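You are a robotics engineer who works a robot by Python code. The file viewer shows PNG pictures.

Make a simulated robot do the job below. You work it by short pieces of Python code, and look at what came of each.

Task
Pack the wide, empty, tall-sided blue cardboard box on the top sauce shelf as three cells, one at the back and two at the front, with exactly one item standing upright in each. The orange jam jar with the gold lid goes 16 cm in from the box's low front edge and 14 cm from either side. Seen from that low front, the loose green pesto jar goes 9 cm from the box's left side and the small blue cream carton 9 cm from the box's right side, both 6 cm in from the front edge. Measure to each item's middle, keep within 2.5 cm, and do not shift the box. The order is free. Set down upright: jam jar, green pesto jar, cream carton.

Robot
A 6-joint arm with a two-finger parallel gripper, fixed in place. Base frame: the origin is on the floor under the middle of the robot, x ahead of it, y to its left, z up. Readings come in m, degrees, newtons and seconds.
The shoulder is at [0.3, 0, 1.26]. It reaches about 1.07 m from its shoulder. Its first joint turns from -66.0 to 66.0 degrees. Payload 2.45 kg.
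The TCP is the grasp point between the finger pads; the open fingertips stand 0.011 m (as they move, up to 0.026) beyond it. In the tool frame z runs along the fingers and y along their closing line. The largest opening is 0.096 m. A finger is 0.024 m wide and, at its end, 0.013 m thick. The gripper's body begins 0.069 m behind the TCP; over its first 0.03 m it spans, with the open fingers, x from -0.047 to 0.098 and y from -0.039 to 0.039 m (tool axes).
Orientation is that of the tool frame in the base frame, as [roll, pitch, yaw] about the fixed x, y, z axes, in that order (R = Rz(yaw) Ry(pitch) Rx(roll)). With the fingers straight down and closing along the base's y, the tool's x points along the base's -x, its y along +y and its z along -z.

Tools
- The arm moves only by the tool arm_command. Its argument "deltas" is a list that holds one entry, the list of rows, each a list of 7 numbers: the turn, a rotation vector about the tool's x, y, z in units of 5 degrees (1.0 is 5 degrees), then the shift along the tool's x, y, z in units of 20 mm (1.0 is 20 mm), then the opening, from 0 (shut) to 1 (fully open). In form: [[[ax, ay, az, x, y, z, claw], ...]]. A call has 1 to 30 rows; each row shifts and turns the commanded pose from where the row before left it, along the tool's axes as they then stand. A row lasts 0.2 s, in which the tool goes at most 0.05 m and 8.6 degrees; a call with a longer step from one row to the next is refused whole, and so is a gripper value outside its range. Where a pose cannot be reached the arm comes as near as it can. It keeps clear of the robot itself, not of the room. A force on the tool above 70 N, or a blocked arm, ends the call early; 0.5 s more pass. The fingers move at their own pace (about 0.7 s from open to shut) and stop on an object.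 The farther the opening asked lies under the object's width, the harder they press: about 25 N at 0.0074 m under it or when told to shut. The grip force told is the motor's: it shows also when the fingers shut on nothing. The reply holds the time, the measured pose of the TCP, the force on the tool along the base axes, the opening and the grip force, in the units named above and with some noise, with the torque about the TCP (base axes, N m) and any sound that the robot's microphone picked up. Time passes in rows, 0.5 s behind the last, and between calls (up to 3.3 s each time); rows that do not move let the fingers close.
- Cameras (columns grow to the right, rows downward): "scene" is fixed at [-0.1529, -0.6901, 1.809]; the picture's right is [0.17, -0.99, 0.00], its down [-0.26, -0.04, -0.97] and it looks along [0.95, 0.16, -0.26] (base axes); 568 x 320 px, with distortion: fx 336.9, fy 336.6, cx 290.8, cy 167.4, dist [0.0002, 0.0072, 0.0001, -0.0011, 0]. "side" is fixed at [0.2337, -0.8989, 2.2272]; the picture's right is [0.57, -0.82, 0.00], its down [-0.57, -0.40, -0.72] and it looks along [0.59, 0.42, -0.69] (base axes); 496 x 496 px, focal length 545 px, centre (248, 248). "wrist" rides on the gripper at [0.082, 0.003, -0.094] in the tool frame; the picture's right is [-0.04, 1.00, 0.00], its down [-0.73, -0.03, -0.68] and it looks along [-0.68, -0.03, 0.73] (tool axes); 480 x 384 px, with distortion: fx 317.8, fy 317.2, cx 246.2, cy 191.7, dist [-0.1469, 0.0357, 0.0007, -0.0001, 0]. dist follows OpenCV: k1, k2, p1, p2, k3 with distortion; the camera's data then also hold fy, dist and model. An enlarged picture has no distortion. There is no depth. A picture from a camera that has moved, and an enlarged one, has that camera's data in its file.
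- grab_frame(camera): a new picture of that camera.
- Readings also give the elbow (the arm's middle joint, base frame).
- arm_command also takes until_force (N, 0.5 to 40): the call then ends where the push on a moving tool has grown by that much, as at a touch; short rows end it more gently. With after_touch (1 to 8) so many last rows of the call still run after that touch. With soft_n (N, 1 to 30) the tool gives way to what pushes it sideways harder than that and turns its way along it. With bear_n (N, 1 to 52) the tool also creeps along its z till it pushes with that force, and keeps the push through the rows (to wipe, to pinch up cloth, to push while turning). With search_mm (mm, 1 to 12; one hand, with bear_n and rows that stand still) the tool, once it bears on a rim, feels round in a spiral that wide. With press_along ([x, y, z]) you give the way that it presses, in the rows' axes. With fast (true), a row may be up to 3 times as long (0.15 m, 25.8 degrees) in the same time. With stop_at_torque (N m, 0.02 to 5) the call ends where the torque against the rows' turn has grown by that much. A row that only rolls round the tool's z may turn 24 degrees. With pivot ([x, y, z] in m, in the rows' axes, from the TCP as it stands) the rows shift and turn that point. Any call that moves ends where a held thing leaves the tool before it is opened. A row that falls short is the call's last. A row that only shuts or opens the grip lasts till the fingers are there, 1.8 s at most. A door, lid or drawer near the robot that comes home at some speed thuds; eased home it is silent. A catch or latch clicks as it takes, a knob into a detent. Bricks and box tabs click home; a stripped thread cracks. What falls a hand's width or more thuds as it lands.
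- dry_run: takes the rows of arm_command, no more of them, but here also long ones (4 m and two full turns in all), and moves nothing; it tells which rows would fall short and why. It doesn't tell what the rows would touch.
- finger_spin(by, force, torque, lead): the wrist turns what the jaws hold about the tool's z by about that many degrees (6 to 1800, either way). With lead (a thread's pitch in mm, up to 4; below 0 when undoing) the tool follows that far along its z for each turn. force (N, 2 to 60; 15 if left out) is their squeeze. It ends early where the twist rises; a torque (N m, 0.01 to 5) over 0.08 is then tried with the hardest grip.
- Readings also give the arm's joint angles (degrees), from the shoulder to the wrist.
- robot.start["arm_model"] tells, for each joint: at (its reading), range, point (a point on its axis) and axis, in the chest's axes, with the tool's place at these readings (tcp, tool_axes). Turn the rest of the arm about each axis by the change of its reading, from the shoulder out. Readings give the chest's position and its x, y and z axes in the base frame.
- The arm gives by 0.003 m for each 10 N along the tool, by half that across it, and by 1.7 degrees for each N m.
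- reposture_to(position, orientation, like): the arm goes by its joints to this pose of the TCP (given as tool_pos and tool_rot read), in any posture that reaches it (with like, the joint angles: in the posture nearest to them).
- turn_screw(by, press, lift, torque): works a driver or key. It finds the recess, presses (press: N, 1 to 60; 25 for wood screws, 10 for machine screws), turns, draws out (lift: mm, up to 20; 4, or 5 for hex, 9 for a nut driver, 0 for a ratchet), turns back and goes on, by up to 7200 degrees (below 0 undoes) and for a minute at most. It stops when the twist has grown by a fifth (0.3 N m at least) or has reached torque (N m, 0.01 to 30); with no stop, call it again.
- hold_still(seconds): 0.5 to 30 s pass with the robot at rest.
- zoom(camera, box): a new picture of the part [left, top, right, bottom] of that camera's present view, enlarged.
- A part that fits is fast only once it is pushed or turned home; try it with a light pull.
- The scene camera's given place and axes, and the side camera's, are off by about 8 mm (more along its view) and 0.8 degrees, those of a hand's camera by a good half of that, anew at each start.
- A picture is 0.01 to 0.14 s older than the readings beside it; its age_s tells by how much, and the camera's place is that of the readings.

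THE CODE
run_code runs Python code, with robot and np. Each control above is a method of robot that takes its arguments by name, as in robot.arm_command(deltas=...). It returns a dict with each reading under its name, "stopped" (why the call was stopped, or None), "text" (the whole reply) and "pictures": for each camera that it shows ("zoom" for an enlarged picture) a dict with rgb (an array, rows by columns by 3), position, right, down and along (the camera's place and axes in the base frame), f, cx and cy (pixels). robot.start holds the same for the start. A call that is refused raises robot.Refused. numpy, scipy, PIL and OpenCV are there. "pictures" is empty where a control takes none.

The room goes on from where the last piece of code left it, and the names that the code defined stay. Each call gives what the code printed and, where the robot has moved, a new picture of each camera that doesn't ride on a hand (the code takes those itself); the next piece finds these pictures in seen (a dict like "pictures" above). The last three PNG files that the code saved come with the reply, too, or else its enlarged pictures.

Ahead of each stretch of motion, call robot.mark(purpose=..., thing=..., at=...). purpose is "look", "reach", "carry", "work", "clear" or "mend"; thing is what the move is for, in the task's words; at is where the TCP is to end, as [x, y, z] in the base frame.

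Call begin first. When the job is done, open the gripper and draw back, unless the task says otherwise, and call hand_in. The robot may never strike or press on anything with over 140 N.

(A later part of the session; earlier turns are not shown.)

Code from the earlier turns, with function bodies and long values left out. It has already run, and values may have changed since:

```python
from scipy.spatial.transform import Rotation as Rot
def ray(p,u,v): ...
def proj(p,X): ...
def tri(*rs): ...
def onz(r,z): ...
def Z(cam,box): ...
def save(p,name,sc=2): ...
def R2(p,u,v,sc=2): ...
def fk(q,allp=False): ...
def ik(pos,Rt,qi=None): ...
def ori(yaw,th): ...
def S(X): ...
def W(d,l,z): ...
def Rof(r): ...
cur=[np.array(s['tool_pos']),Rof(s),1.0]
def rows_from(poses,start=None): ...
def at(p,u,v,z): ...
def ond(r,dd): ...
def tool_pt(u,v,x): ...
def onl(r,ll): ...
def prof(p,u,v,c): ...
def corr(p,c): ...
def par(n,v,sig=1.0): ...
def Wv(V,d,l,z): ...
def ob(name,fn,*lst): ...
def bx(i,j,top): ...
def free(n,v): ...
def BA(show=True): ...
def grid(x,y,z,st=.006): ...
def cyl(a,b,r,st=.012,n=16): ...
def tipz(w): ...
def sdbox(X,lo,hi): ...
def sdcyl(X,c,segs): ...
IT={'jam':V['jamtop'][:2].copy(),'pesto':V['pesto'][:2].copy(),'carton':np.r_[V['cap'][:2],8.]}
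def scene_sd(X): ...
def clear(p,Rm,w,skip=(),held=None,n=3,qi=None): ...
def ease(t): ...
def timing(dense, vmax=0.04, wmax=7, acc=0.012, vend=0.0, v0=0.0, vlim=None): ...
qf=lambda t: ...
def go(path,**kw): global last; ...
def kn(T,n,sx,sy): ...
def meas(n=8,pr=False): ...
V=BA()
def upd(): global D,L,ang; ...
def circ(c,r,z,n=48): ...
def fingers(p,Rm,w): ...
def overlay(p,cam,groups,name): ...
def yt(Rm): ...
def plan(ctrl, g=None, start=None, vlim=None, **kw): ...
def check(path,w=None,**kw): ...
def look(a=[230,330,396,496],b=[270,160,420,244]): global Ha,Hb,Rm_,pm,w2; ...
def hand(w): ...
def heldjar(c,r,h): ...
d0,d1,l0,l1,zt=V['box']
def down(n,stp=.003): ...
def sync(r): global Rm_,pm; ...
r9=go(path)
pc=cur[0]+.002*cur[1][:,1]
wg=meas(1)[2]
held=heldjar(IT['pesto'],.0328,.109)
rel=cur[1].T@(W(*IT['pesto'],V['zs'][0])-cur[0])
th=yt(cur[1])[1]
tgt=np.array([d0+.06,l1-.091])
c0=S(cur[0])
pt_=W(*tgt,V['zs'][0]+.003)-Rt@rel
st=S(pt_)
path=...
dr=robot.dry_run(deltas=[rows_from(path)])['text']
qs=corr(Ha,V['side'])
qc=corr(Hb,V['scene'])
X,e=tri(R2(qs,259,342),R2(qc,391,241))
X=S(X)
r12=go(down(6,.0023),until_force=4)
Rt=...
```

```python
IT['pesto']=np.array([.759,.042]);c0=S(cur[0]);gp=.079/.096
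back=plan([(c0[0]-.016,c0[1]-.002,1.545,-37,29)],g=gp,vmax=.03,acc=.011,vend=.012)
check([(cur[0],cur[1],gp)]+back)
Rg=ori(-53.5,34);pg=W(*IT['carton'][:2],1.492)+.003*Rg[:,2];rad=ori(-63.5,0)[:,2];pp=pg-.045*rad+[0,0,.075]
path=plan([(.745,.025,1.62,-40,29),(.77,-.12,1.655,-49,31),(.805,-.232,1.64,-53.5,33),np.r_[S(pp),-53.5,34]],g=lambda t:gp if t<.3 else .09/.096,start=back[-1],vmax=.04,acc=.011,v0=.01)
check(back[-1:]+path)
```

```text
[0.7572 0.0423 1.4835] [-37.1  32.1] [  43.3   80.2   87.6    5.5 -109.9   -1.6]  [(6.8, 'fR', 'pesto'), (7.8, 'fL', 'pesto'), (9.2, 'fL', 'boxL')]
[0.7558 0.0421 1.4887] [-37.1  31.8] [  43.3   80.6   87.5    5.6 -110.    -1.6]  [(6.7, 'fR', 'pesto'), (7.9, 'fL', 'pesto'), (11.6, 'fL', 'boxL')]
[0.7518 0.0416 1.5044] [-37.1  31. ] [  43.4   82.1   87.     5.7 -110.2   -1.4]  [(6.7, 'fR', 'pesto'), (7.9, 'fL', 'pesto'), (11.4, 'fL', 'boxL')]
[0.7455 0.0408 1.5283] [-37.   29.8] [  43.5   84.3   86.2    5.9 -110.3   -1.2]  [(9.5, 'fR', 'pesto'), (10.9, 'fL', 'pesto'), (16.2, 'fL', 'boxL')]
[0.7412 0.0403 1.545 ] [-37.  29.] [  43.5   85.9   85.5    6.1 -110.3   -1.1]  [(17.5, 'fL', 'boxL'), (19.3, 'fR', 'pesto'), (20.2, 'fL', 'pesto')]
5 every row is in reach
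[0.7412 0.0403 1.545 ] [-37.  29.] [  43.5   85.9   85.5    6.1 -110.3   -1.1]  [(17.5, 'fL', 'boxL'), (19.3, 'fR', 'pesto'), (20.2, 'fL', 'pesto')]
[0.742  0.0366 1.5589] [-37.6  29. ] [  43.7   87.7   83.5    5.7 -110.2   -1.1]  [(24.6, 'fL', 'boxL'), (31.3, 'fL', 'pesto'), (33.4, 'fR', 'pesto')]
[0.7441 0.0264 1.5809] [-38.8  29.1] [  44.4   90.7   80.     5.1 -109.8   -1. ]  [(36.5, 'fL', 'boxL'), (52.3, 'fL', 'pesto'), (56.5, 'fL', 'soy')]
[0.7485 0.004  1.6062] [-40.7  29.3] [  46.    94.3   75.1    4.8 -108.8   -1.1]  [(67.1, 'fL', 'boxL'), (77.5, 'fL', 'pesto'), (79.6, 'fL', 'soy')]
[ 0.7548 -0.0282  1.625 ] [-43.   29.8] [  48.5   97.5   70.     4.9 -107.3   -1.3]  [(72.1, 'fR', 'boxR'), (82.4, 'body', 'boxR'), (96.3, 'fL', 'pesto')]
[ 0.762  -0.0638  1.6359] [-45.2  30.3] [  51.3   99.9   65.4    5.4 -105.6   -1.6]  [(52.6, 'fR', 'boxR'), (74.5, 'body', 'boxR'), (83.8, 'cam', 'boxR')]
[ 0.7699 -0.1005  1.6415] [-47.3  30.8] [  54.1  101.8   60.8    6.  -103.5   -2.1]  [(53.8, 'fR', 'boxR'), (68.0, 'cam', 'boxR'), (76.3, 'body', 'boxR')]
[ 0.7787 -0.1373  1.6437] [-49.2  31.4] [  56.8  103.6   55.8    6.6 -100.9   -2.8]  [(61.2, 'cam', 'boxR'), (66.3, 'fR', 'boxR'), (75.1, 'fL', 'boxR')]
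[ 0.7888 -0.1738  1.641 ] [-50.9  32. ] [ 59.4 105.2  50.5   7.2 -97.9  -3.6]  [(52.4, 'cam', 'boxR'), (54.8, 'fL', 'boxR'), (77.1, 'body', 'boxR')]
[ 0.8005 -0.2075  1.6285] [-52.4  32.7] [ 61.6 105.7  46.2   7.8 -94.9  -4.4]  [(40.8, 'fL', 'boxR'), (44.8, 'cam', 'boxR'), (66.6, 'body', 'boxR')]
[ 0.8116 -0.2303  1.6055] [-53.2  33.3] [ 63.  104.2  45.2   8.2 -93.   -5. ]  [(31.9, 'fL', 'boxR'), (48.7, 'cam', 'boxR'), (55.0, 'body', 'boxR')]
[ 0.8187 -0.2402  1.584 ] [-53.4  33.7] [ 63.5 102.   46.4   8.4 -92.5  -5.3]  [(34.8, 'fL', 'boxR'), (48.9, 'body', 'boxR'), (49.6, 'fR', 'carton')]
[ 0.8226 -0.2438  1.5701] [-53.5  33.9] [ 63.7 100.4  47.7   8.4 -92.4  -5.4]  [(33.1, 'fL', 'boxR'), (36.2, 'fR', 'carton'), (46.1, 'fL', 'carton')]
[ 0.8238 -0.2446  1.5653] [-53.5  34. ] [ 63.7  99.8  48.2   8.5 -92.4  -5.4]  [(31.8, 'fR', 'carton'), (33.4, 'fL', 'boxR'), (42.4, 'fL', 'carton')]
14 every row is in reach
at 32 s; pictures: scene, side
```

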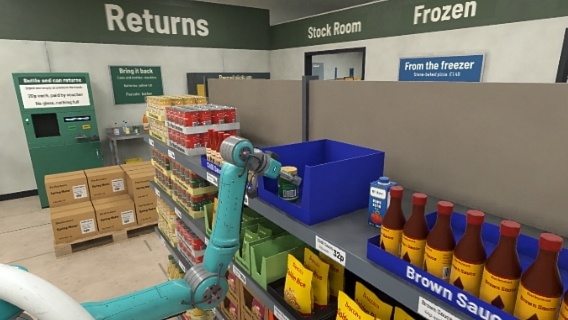

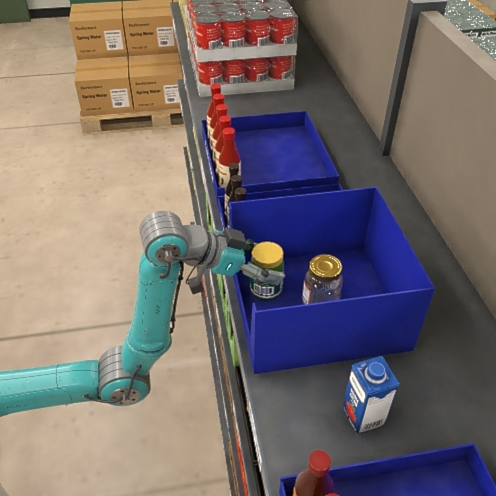

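```python
_h2=hand
def hand(w):
    H=_h2(w);t=tipz(w)
    for n,sg in (('fL',1),('fR',-1)):
        f=[grid((-.012,.012),(w/2,w/2+.013),(t-.042,t)),grid((-.011,.011),(w/2+.003,w/2+.017),(t-.042,t-.02)),cyl([-.014,w/2+.013,t-.048],[.014,w/2+.013,t-.048],.0075,n=10)]
        for k in np.linspace(0,1,6): f.append(grid((-.011,.011),(-.007,.007),(0,.001))+(1-k)*np.array([0,w/2+.013,t-.048])+k*np.array([0,.026,-.072]))
        H[n]=np.concatenate(f)*[1,sg,1]
    return H
gp=.076/.096
back=plan([(c0[0]-.014,c0[1]-.002,1.545,-37,29)],g=gp,vmax=.03,acc=.011,vend=.012)
cl=[clear(p,R_,.076,skip=['pesto'])[2][0] for p,R_,g in [tuple(cur)]+back];print(cl);assert min(cl)[0]>5
robot.mark(purpose='clear',thing='loose green pesto jar',at=[float(x) for x in back[-1][0]])
r13=go([(cur[0],cur[1],gp)]+back)
assert r13['stopped'] is None and r13['grip_width']>.073
sync(r13)
path=plan([(.745,.025,1.62,-40,29),(.77,-.12,1.655,-49,31),(.805,-.230,1.64,-54,33),np.r_[S(pp)+[0,.002,0],-54,34]],g=lambda t:gp if t<.25 else .09/.096,vmax=.04,acc=.011,v0=.01)
robot.mark(purpose='reach',thing='small blue cream carton',at=[float(x) for x in pg])
r14=go(path)
look([200,230,466,496],[270,140,440,236])
```

```text
[(9.7, 'fL', 'boxL'), (10.1, 'fL', 'boxL'), (8.1, 'fL', 'boxL'), (11.4, 'fL', 'boxL'), (12.7, 'fL', 'boxL')]
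clock: 34.1
tool_pos: [0.8528, -0.4961, 1.5452]
tool_rot: [-179.9, 60.9, 143.0]
force: [-0.2, 0.4, -0.5]
moment: [0.02, -0.02, 0.02]
grip_width: 0.0769
gripper_force: 0.1
joint angles: [43.8, 86.1, 0.0, 85.1, 6.3, -110.3, -1.1]
elbow: [0.6232, -0.3085, 1.27]
joints allow a turn about the tool's z of: [170.0, -170.0]
chest position: [0.3034, -0.002, 1.2589]
chest axes: [[1.0, 0.0, -0.0019], [0.0, 1.0, 0.0008], [0.0019, -0.0008, 1.0]]
stopped None S [0.7416 0.041  1.5452] err [-0.0006  0.0016  0.0002] [ 0.1     0.1    -0.0001]
sync [0.742  0.0409 1.5452] (np.float64(-37.03521363442529), np.float64(29.18829079682015))
clock: 37.2
tool_pos: [0.7114, -0.7555, 1.5652]
tool_rot: [-179.6, 56.2, 126.7]
force: [0.3, 0.5, -0.9]
moment: [0.01, 0.0, -0.02]
grip_width: 0.0896
gripper_force: 0.0
joint angles: [63.7, 99.8, 0.0, 48.2, 8.3, -92.0, -5.5]
elbow: [0.4902, -0.3856, 1.3721]
joints allow a turn about the tool's z of: [170.0, -160.0]
chest position: [0.3032, -0.0024, 1.2589]
chest axes: [[1.0, -0.0001, -0.0017], [0.0001, 1.0, 0.0011], [0.0017, -0.0011, 1.0]]
stopped None S [ 0.8254 -0.2423  1.5652] err [ 0.0014 -0.0009 -0.0001] [-0.181  -0.2014 -0.3897]
cam-derived [ 0.8263 -0.2428  1.5654] [ 0.0016 -0.0019  0.0001]
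at 37 s; pictures: scene, side, w.png, ha.png, hb.png
```

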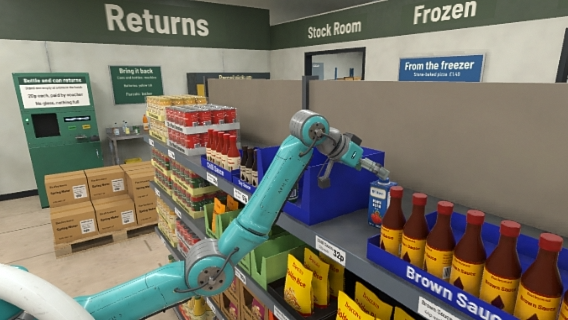

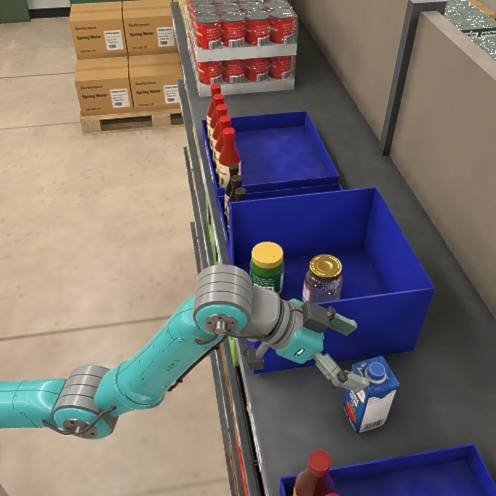

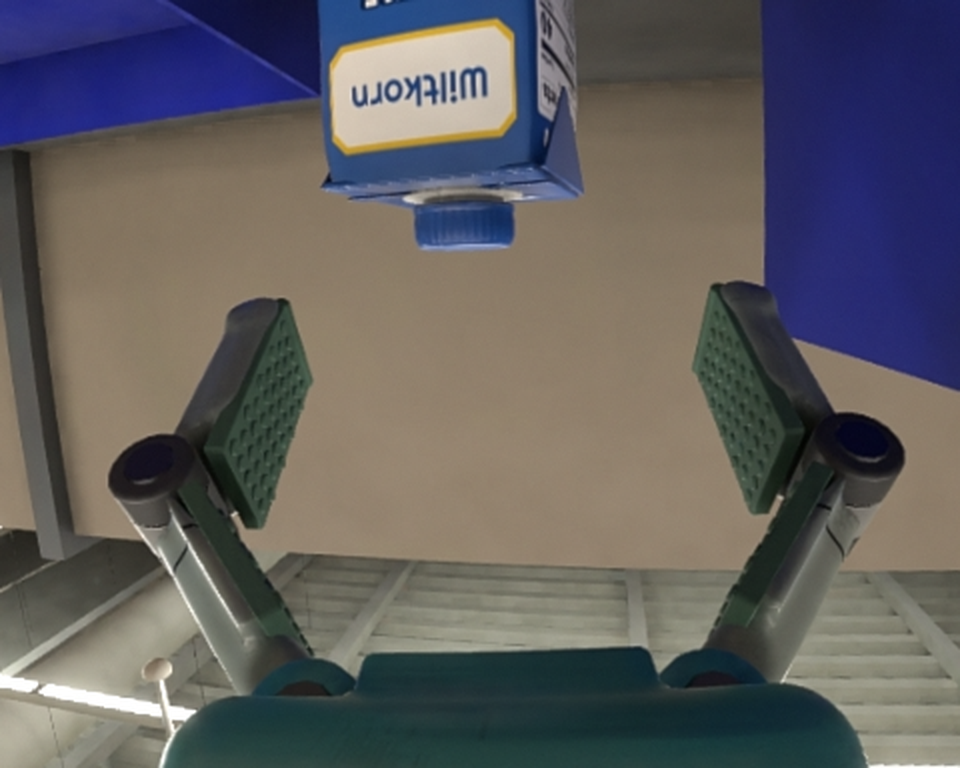

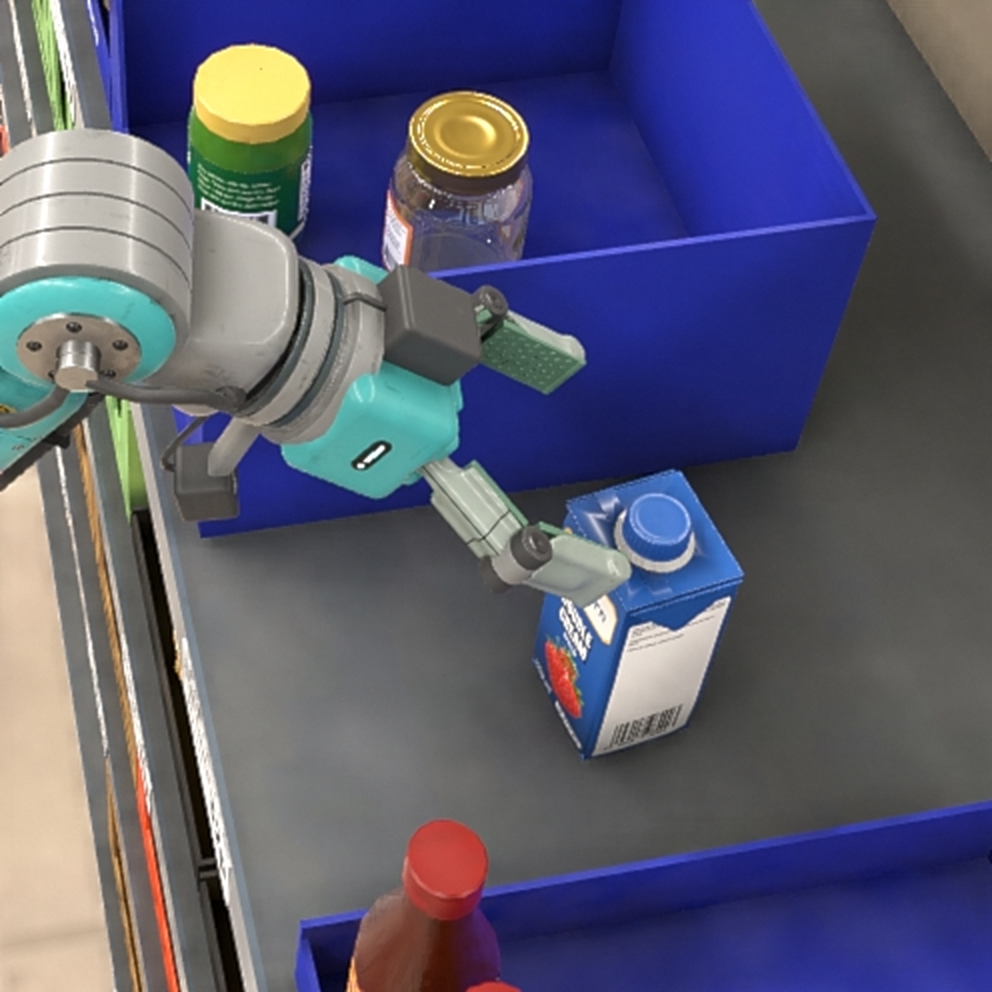

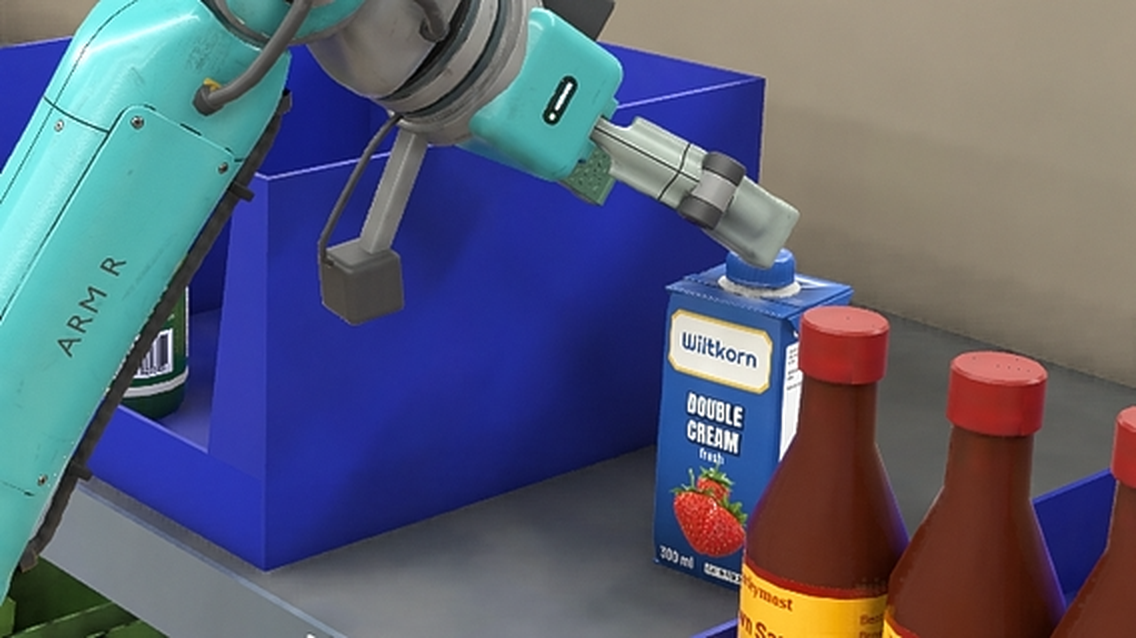

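```python
sync(r14)
qw=corr(w2,V['wrist']);qs=corr(Ha,V['side'])
X,e=tri(R2(qw,465,246),R2(qs,660,518));print('cap',S(X),e)
Rg=ori(-54.3,29);pg=W(.8645,-.258,1.490)+.002*Rg[:,2]
path=plan([np.r_[S(pg-.012*rad)+[0,0,.035],-54.2,30.5],np.r_[S(pg),-54.3,29]],g=.09/.096,vmax=.022,acc=.006)
check(path)
robot.mark(purpose='reach',thing='small blue cream carton',at=[float(x) for x in pg])
assert 'every' in robot.dry_run(deltas=[rows_from(path)])['text']
r15=go(path)
look([250,330,416,496],[300,150,440,229])
```

```text
sync [ 0.8259 -0.2425  1.5653] (np.float64(-53.7768170104811), np.float64(33.73318257459322))
cap [ 0.8644 -0.2579  1.5375] [0.00039659342168352777, 0.00039659342168383655]
[ 0.8274 -0.2432  1.5631] [-53.8  33.6] [ 63.4  99.5  48.4   8.  -91.7  -5.4]  [(26.0, 'fL', 'boxR'), (27.9, 'fR', 'carton'), (41.7, 'fL', 'carton')]
[ 0.8319 -0.245   1.5565] [-53.9  33.1] [ 63.5  98.6  48.9   8.  -90.8  -5.4]  [(20.0, 'fR', 'carton'), (27.8, 'fL', 'boxR'), (36.3, 'fL', 'carton')]
[ 0.8392 -0.248   1.5451] [-54.   32.2] [ 63.5  97.1  49.7   8.  -89.4  -5.4]  [(7.7, 'fR', 'carton'), (29.0, 'fL', 'carton'), (30.7, 'fL', 'boxR')]
[ 0.8487 -0.2518  1.5288] [-54.1  31.1] [ 63.6  95.   50.9   8.1 -87.4  -5.5]  [(7.1, 'fR', 'carton'), (21.1, 'fL', 'carton'), (34.4, 'fL', 'boxR')]
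[ 0.8572 -0.255   1.5119] [-54.2  30.1] [ 63.6  92.9  52.2   8.1 -85.6  -5.5]  [(8.9, 'fR', 'carton'), (15.4, 'fL', 'carton'), (37.6, 'fL', 'boxR')]
[ 0.8625 -0.257   1.4994] [-54.3  29.5] [ 63.6  91.3  53.2   8.1 -84.4  -5.5]  [(10.0, 'fR', 'carton'), (12.7, 'fL', 'carton'), (29.4, 'body', 'carton')]
[ 0.8654 -0.258   1.4916] [-54.3  29.1] [ 63.6  90.3  53.9   8.2 -83.7  -5.5]  [(10.5, 'fR', 'carton'), (12.0, 'fL', 'carton'), (23.8, 'body', 'carton')]
[ 0.8662 -0.2583  1.489 ] [-54.3  29. ] [ 63.6  90.   54.2   8.2 -83.5  -5.5]  [(10.6, 'fR', 'carton'), (11.9, 'fL', 'carton'), (22.3, 'body', 'carton')]
8 every row is in reach
clock: 39.3
tool_pos: [0.7293, -0.7948, 1.4884]
tool_rot: [179.9, 60.7, 125.3]
force: [0.1, -0.5, 0.5]
moment: [0.0, 0.01, -0.01]
grip_width: 0.0896
gripper_force: 0.2
joint angles: [63.7, 90.2, 0.0, 53.8, 8.1, -83.7, -5.3]
elbow: [0.499, -0.4004, 1.3076]
joints allow a turn about the tool's z of: [0.0, 0.0]
chest position: [0.3032, -0.0024, 1.2589]
chest axes: [[1.0, 0.0, -0.0018], [0.0, 1.0, 0.0011], [0.0018, -0.0011, 1.0]]
stopped None S [ 0.8659 -0.2573  1.4884] err [ 0.0004  0.0009 -0.0006] [0.2493 0.2998 0.1951]
cam-derived [ 0.8669 -0.2571  1.488 ] [ 0.0013  0.0004 -0.0011]
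at 39 s; pictures: scene, side, w.png, ha.png, hb.png
```

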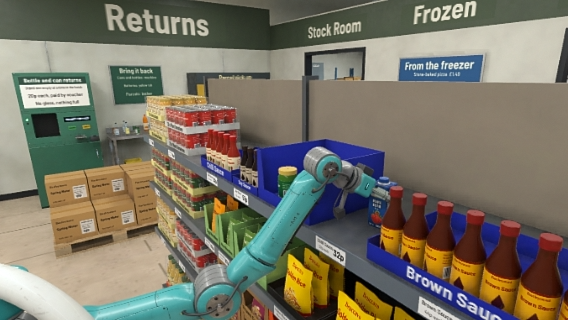

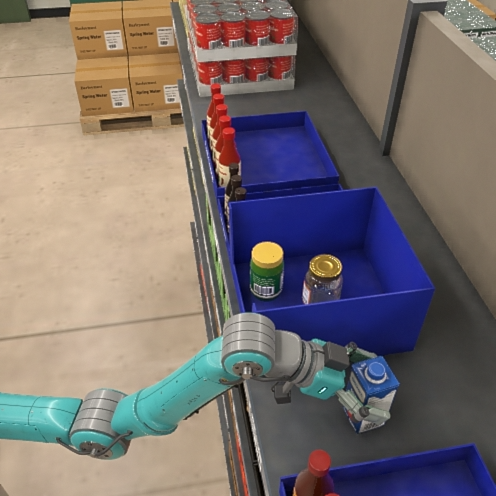

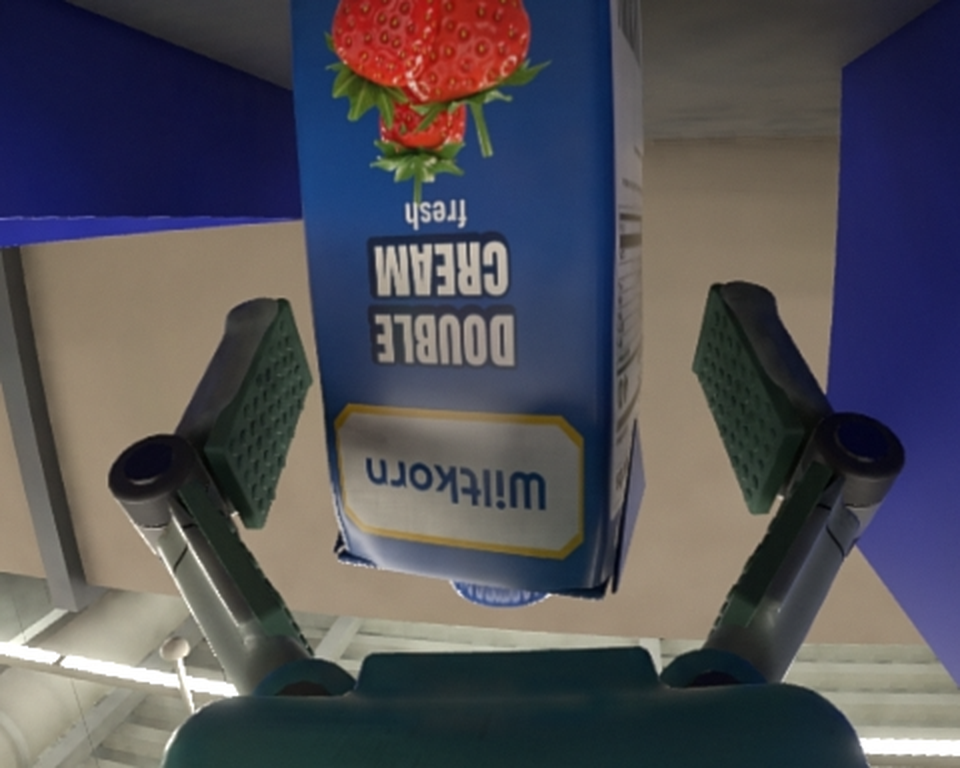

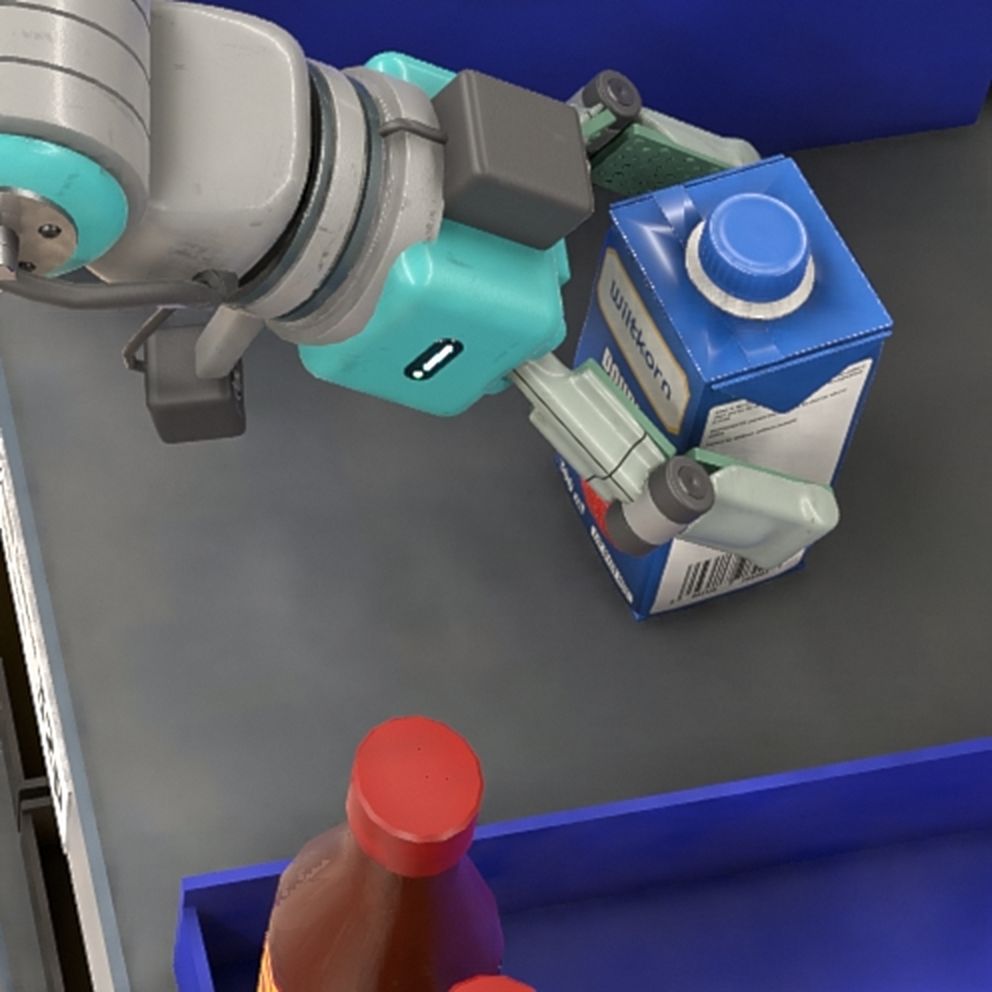

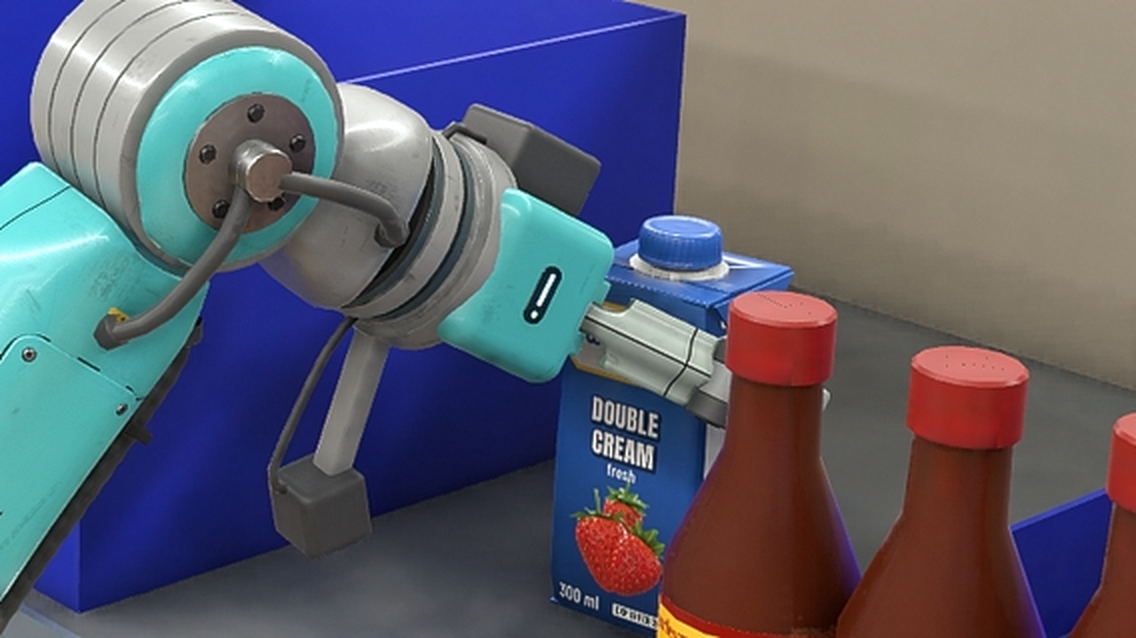

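```python
sync(r15)
r16=go([(cur[0],cur[1],.42)]*3)
look([250,330,416,496],[300,150,440,229]);wg=w2
```

```text
sync [ 0.8664 -0.2572  1.4882] (np.float64(-54.46852401333664), np.float64(29.28466523399021))
clock: 40.9
tool_pos: [0.7306, -0.7952, 1.4882]
tool_rot: [179.6, 60.9, 125.2]
force: [0.5, 0.1, -0.6]
mean force: [-0.25, 0.03, 0.06]
moment: [-0.01, 0.0, 0.01]
grip_width: 0.0614
gripper_force: 24.9
joint angles: [63.7, 90.2, 0.0, 53.9, 8.2, -83.5, -5.3]
elbow: [0.499, -0.4004, 1.3076]
joints allow a turn about the tool's z of: [0.0, 0.0]
chest position: [0.3032, -0.0025, 1.2589]
chest axes: [[1.0, 0.0, -0.0018], [0.0, 1.0, 0.0012], [0.0018, -0.0012, 1.0]]
stopped None S [ 0.8671 -0.2567  1.4882] err [ 0.0009 -0.0001  0.    ] [-0.1107 -0.1852  0.1017]
cam-derived [ 0.8673 -0.2565  1.4886] [ 0.0012 -0.0002  0.0004]
at 41 s; pictures: scene, side, w.png, ha.png, hb.png
```

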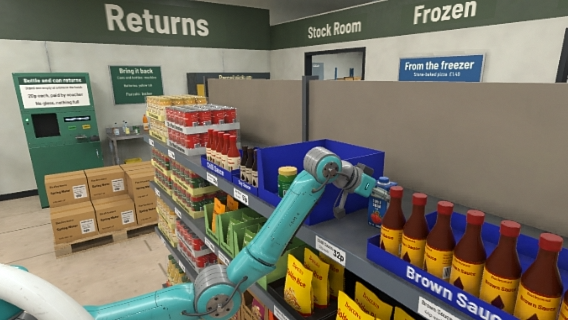

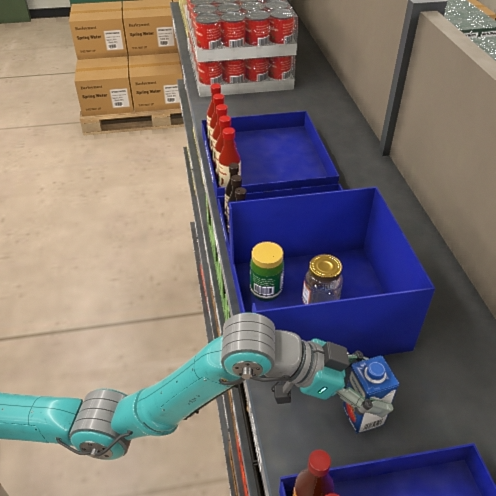

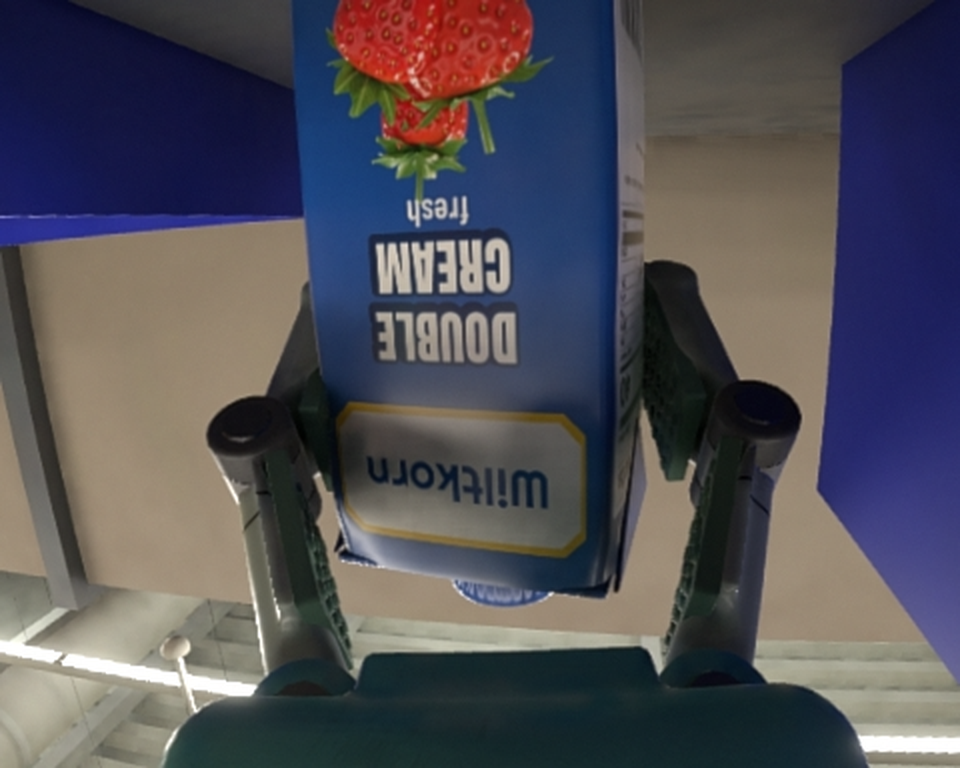

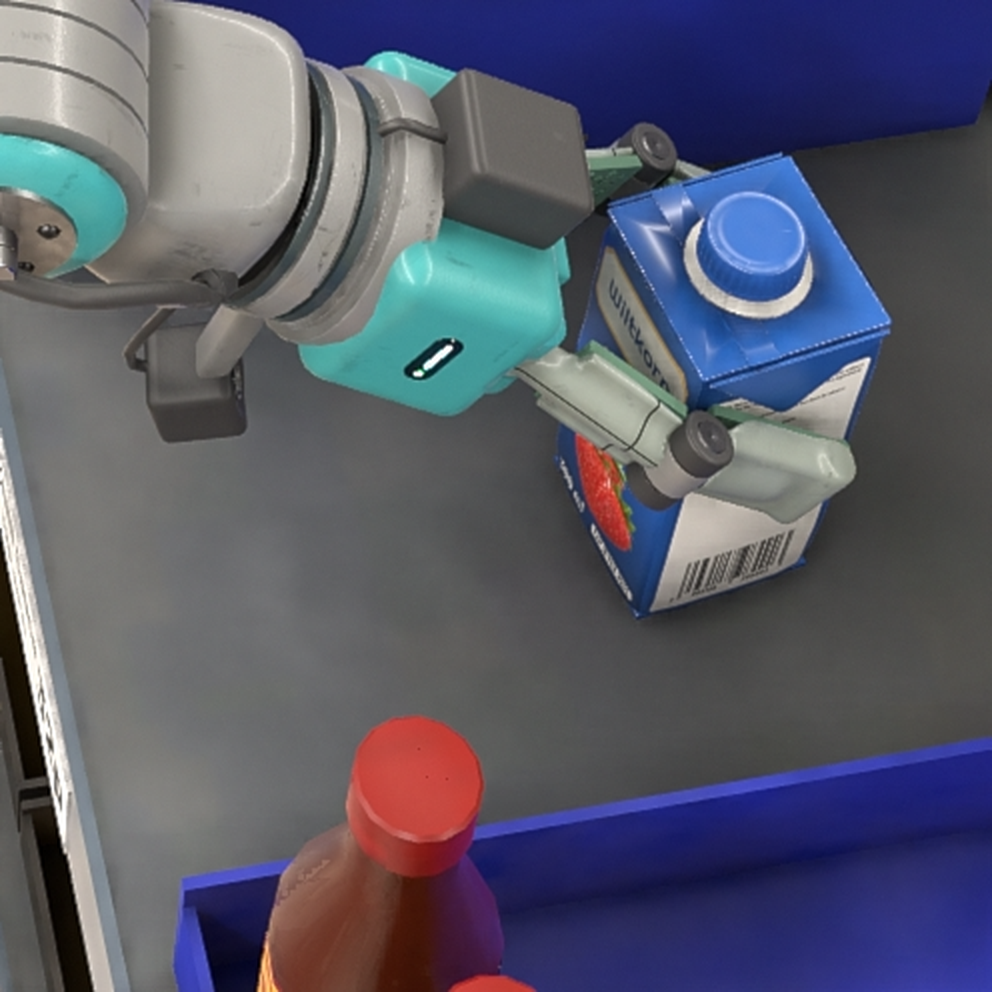

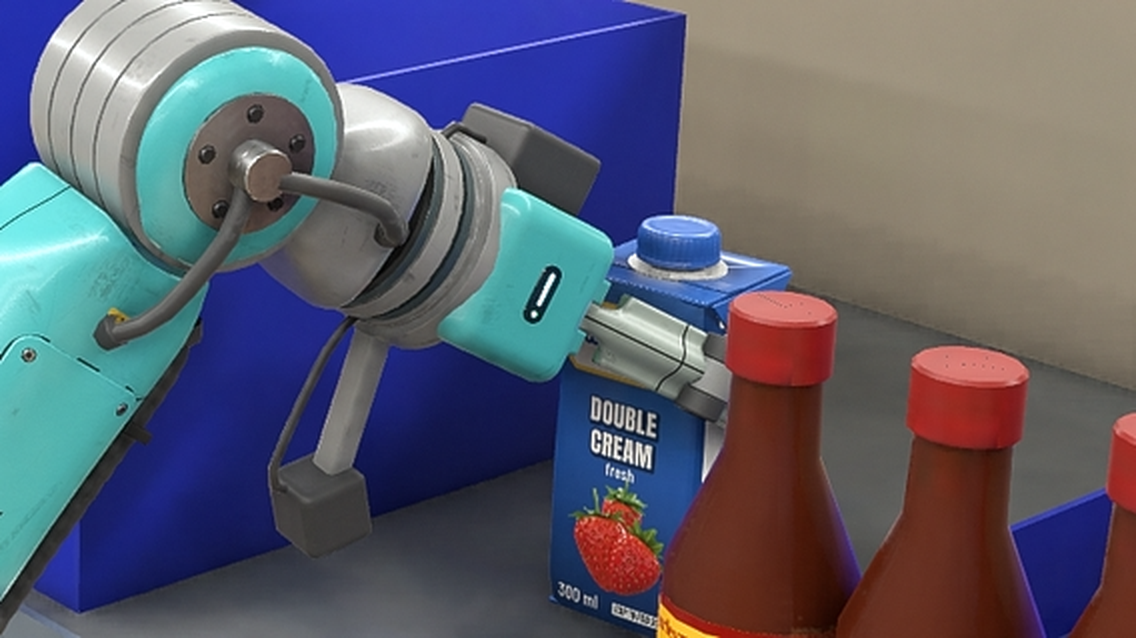

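```python
zs=V['zs'][0];c=IT['carton']
Xc=grid((-.027,.027),(-.027,.027),(zs,zs+.122),.009)@Rot.from_euler('z',8,degrees=True).as_matrix().T+[c[0],c[1],0]
held=(np.array([W(*x) for x in Xc])-cur[0])@cur[1]
rel=cur[1].T@(W(c[0],c[1],zs)-cur[0]);print(rel);rel[1]=0
th=yt(cur[1])[1];tgt=np.array([d0+.06,l0+.089])
for yaw in [-48,-52,-56,-62]:
    Rt=ori(yaw,th);pt_=W(*tgt,zs+.003)-Rt@rel;print(yaw,clear(pt_,Rt,.075,n=4))
Rt=ori(-54,th);pt_=W(*tgt,zs+.003)-Rt@rel;st=S(pt_);c0=S(cur[0]);print(st)
ctrl=[(.848,-.247,1.57,-55,th),(.795,-.225,1.675,-56,th),(.772,-.14,1.705,-55,th),(st[0],st[1],1.68,-54,th),(st[0],st[1],1.58,-54,th),(st[0],st[1],st[2]+.009,-54,th)]
vl=lambda t,x:.02 if (t>.7 and x[2]<1.62) else .034
path=plan(ctrl,vmax=.034,acc=.007,vlim=vl)
check(path,w=.062,skip=['carton',('held','shelf')],held=held)
robot.mark(purpose='carry',thing='small blue cream carton',at=[float(x) for x in pt_])
r17=go(path[:2])
look([250,330,416,496],[300,150,440,229])
```

```text
[ 0.0767 -0.0017  0.0406]
-48 (array([  49.8,   79.9,   88.1,    1.6, -107.2,   -0.4]), np.float64(0.0), [(13.1, 'fL', 'pesto'), (14.7, 'fR', 'boxR'), (21.8, 'body', 'boxR'), (41.7, 'fL', 'jam')])
-52 (array([  48.4,   79.9,   88. ,   -3.3, -107.2,    0.7]), np.float64(0.0), [(12.5, 'fL', 'pesto'), (14.7, 'fR', 'boxR'), (26.7, 'body', 'boxR'), (38.6, 'fL', 'jam')])
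-56 (array([  47.1,   80. ,   87.7,   -8.1, -107.1,    1.9]), np.float64(0.0), [(9.9, 'fL', 'pesto'), (13.1, 'fR', 'boxR'), (31.7, 'body', 'boxR'), (35.6, 'fL', 'jam')])
-62 (array([  45.1,   80.2,   86.9,  -15.3, -106.8,    3.8]), np.float64(0.0), [(5.6, 'fL', 'pesto'), (12.8, 'fR', 'boxR'), (31.6, 'fL', 'jam'), (36.4, 'body', 'pesto')])
[ 0.7612 -0.0582  1.4912]
[ 0.8657 -0.2568  1.4914] [-54.5  29.3] [ 63.5  90.4  53.8   7.8 -83.8  -5.2]  [(39.1, 'wrist', 'boxR'), (43.3, 'fore', 'boxR'), (45.9, 'flange', 'boxR')]
[ 0.8634 -0.2556  1.5007] [-54.6  29.3] [ 63.4  91.4  53.1   7.7 -84.1  -5.1]  [(40.6, 'wrist', 'boxR'), (45.0, 'fore', 'boxR'), (47.3, 'flange', 'boxR')]
[ 0.8595 -0.2535  1.5162] [-54.7  29.3] [ 63.3  93.1  52.    7.6 -84.7  -4.9]  [(44.3, 'wrist', 'boxR'), (47.1, 'body', 'boxR'), (49.0, 'fore', 'boxR')]
[ 0.8533 -0.2503  1.5378] [-54.8  29.3] [ 63.2  95.5  50.3   7.3 -85.4  -4.7]  [(43.6, 'body', 'boxR'), (47.4, 'fL', 'boxR'), (52.3, 'flange', 'boxR')]
[ 0.8444 -0.2456  1.565 ] [-55.   29.3] [ 63.   98.5  48.3   6.9 -86.3  -4.4]  [(42.6, 'fL', 'boxR'), (44.1, 'body', 'boxR'), (53.2, 'cam', 'boxR')]
[ 0.8329 -0.2391  1.5949] [-55.2  29.3] [ 62.7 101.8  46.1   6.5 -87.4  -3.9]  [(44.1, 'fL', 'boxR'), (48.1, 'cam', 'boxR'), (48.5, 'body', 'boxR')]
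[ 0.82   -0.2305  1.6237] [-55.4  29.3] [ 62.3 104.9  44.3   5.9 -88.6  -3.5]  [(44.3, 'cam', 'boxR'), (53.5, 'fL', 'boxR'), (54.7, 'held', 'boxR')]
[ 0.8061 -0.2183  1.6506] [-55.6  29.3] [ 61.5 107.8  43.    5.2 -90.1  -2.9]  [(42.5, 'held', 'boxR'), (55.4, 'cam', 'boxR'), (66.8, 'fL', 'boxR')]
[ 0.793  -0.1996  1.6738] [-55.6  29.3] [ 60.2 110.   42.5   4.  -91.9  -2.1]  [(28.9, 'held', 'boxR'), (73.7, 'cam', 'boxR'), (83.7, 'fL', 'boxR')]
[ 0.7822 -0.1734  1.6897] [-55.4  29.3] [ 58.2 111.1  43.7   2.4 -94.1  -1.2]  [(32.1, 'held', 'boxR'), (91.4, 'cam', 'boxR'), (98.7, 'fL', 'boxR')]
[ 0.7744 -0.1424  1.6958] [-55.   29.3] [ 55.5 110.7  46.6   0.4 -96.6  -0.2]  [(38.1, 'held', 'boxR'), (101.5, 'cam', 'boxR'), (108.4, 'fR', 'boxR')]
[ 0.7686 -0.1106  1.6924] [-54.6  29.3] [ 52.7 109.1  51.   -1.8 -99.3   0.7]  [(34.8, 'held', 'boxR'), (101.4, 'fR', 'boxR'), (104.8, 'cam', 'boxR')]
[ 0.7645 -0.0831  1.6759] [-54.3  29.3] [  50.1  105.7   57.1   -3.8 -102.1    1.2]  [(33.4, 'held', 'boxR'), (86.2, 'fR', 'boxR'), (99.7, 'held', 'jam')]
[ 0.7625 -0.0681  1.6494] [-54.1  29.3] [  48.7  101.3   63.7   -4.9 -104.3    1.4]  [(42.3, 'held', 'boxR'), (65.5, 'fR', 'boxR'), (74.9, 'held', 'pesto')]
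[ 0.7618 -0.0627  1.6255] [-54.1  29.3] [  48.2   97.7   68.5   -5.3 -105.5    1.4]  [(42.0, 'held', 'boxR'), (49.2, 'fR', 'boxR'), (56.0, 'held', 'pesto')]
[ 0.7615 -0.0605  1.6061] [-54.   29.3] [  48.    95.    72.    -5.5 -106.3    1.4]  [(40.1, 'fR', 'boxR'), (40.4, 'held', 'boxR'), (46.9, 'held', 'pesto')]
[ 0.7614 -0.0593  1.5869] [-54.   29.3] [  47.9   92.3   75.1   -5.6 -106.8    1.3]  [(32.7, 'fR', 'boxR'), (40.3, 'held', 'boxR'), (43.1, 'held', 'pesto')]
[ 0.7613 -0.0587  1.5677] [-54.   29.3] [  47.8   89.8   78.1   -5.7 -107.1    1.3]  [(27.0, 'fR', 'boxR'), (38.2, 'held', 'boxR'), (41.8, 'held', 'pesto')]
[ 0.7613 -0.0584  1.5485] [-54.   29.3] [  47.8   87.2   80.8   -5.7 -107.3    1.3]  [(25.1, 'fR', 'boxR'), (32.2, 'held', 'lip'), (36.2, 'held', 'boxR')]
[ 0.7612 -0.0583  1.5293] [-54.   29.3] [  47.8   84.8   83.3   -5.7 -107.4    1.3]  [(23.4, 'fR', 'boxR'), (24.3, 'fL', 'pesto'), (25.1, 'held', 'lip')]
[ 0.7612 -0.0582  1.5131] [-54.   29.3] [  47.8   82.7   85.3   -5.7 -107.4    1.3]  [(19.7, 'fL', 'pesto'), (20.1, 'fR', 'boxR'), (25.0, 'held', 'lip')]
[ 0.7612 -0.0582  1.5034] [-54.   29.3] [  47.8   81.5   86.5   -5.7 -107.3    1.3]  [(18.9, 'fL', 'pesto'), (20.0, 'fR', 'boxR'), (25.0, 'held', 'lip')]
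[ 0.7612 -0.0582  1.5002] [-54.   29.3] [  47.8   81.1   86.9   -5.7 -107.3    1.3]  [(18.2, 'fL', 'pesto'), (20.0, 'fR', 'boxR'), (25.0, 'held', 'lip')]
23 every row is in reach
clock: 41.8
tool_pos: [0.7297, -0.7927, 1.501]
tool_rot: [179.6, 60.9, 125.2]
force: [-0.3, 0.2, -1.7]
moment: [0.01, -0.02, -0.04]
grip_width: 0.0614
gripper_force: 25.0
joint angles: [63.7, 91.7, 0.0, 52.8, 8.2, -83.9, -5.2]
elbow: [0.5, -0.3988, 1.3144]
joints allow a turn about the tool's z of: [170.0, -160.0]
chest position: [0.3032, -0.0025, 1.2589]
chest axes: [[1.0, 0.0, -0.0018], [0.0, 1.0, 0.0012], [0.0018, -0.0012, 1.0]]
stopped None S [ 0.8647 -0.2556  1.501 ] err [ 0.0009 -0.0008  0.0003] [-0.1828 -0.185   0.0622]
cam-derived [ 0.8642 -0.2559  1.5017] [ 0.0003 -0.0008  0.001 ]
at 42 s; pictures: scene, side, w.png, ha.png, hb.png
```

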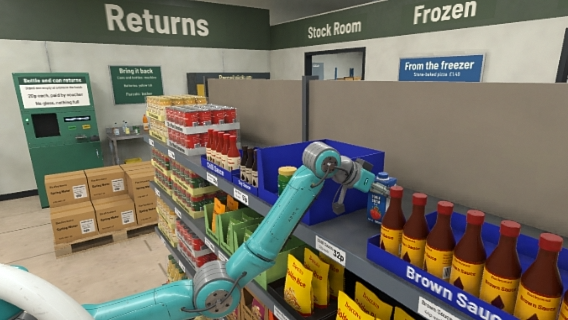

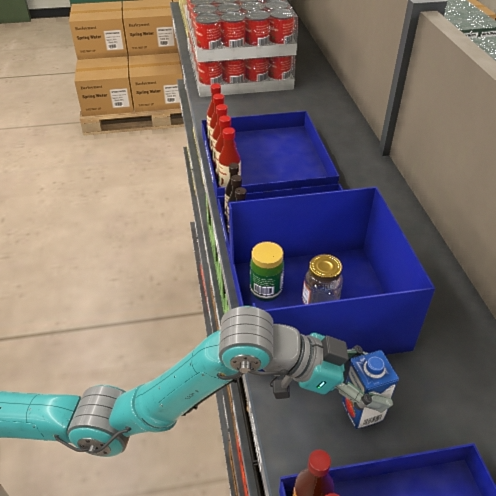

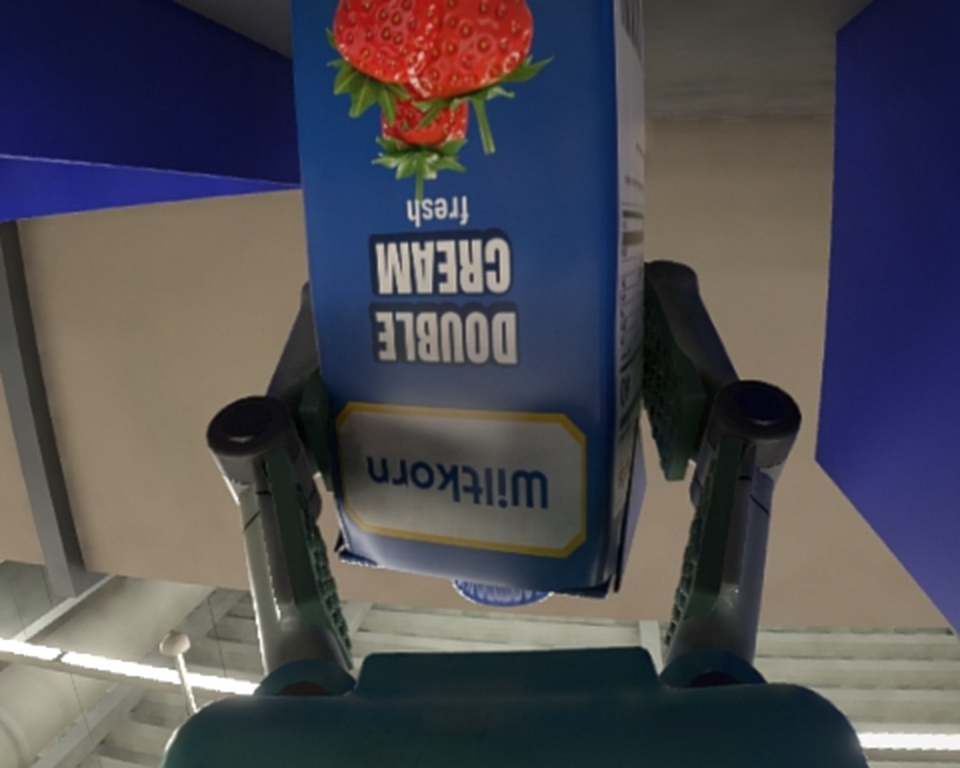

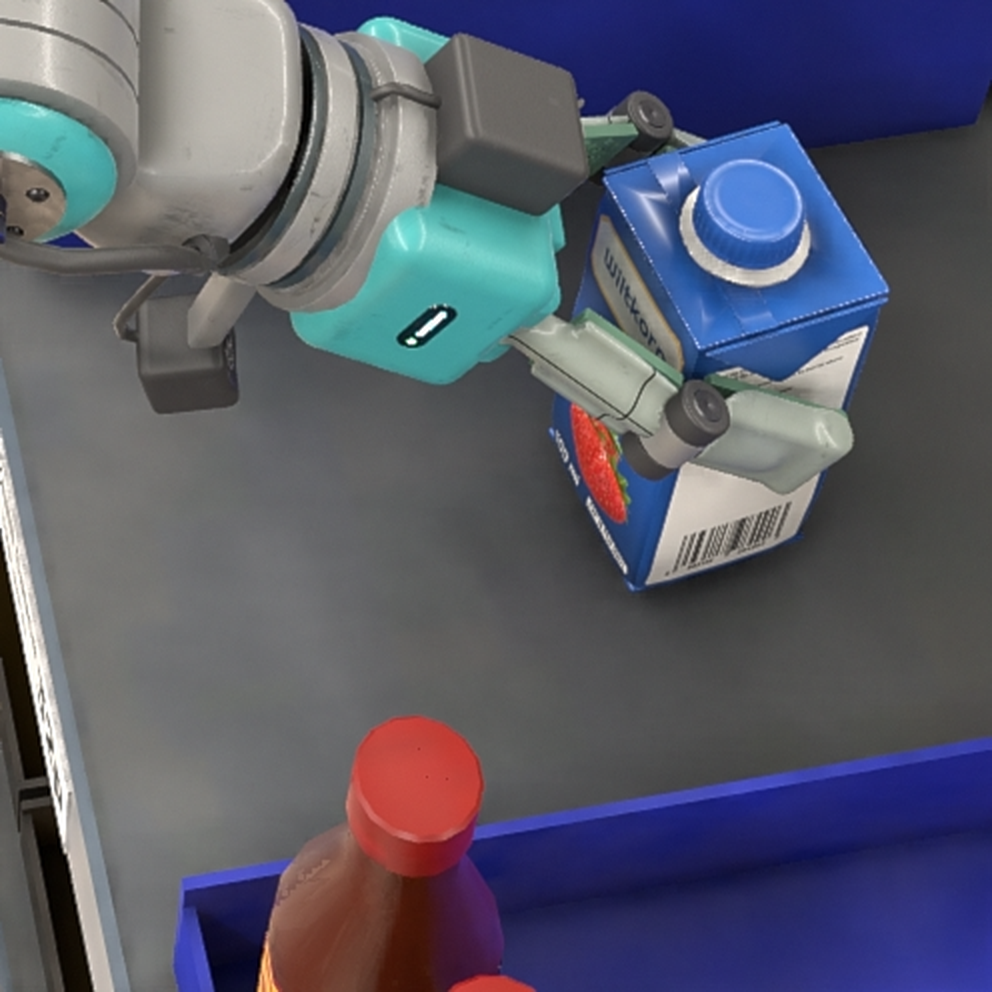

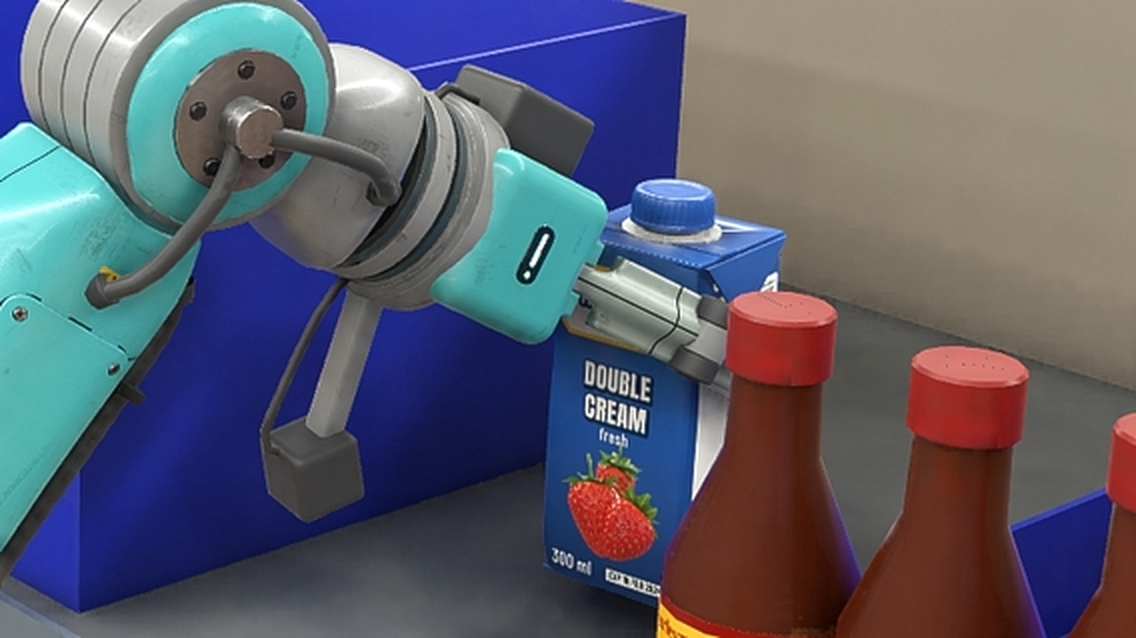

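```python
sync(r17)
path=plan(ctrl,vmax=.034,acc=.007,vlim=vl)
assert 'every' in robot.dry_run(deltas=[rows_from(path)])['text']
r18=go(path)
look([200,160,460,420],[230,130,400,226])
```

```text
sync [ 0.8645 -0.2558  1.5013] (np.float64(-54.3644510528328), np.float64(29.13757997491665))
clock: 46.4
tool_pos: [0.7942, -0.5805, 1.4995]
tool_rot: [179.9, 61.0, 125.6]
force: [0.3, 0.2, 0.2]
moment: [0.01, -0.04, 0.02]
grip_width: 0.0614
gripper_force: 25.3
joint angles: [48.0, 81.1, 0.0, 87.2, -5.7, -107.3, 1.4]
elbow: [0.5986, -0.3317, 1.2334]
joints allow a turn about the tool's z of: [170.0, -170.0]
chest position: [0.3034, -0.0021, 1.2589]
chest axes: [[1.0, 0.0, -0.0019], [0.0, 1.0, 0.0009], [0.0019, -0.0009, 1.0]]
stopped None S [ 0.76   -0.0601  1.4995] err [-0.0021 -0.0004 -0.0007] [ 0.2494 -0.2848  0.1945]
cam-derived [ 0.7608 -0.0589  1.4993] [-0.0008 -0.0002 -0.0009]
at 46 s; pictures: scene, side, w.png, ha.png, hb.png
```

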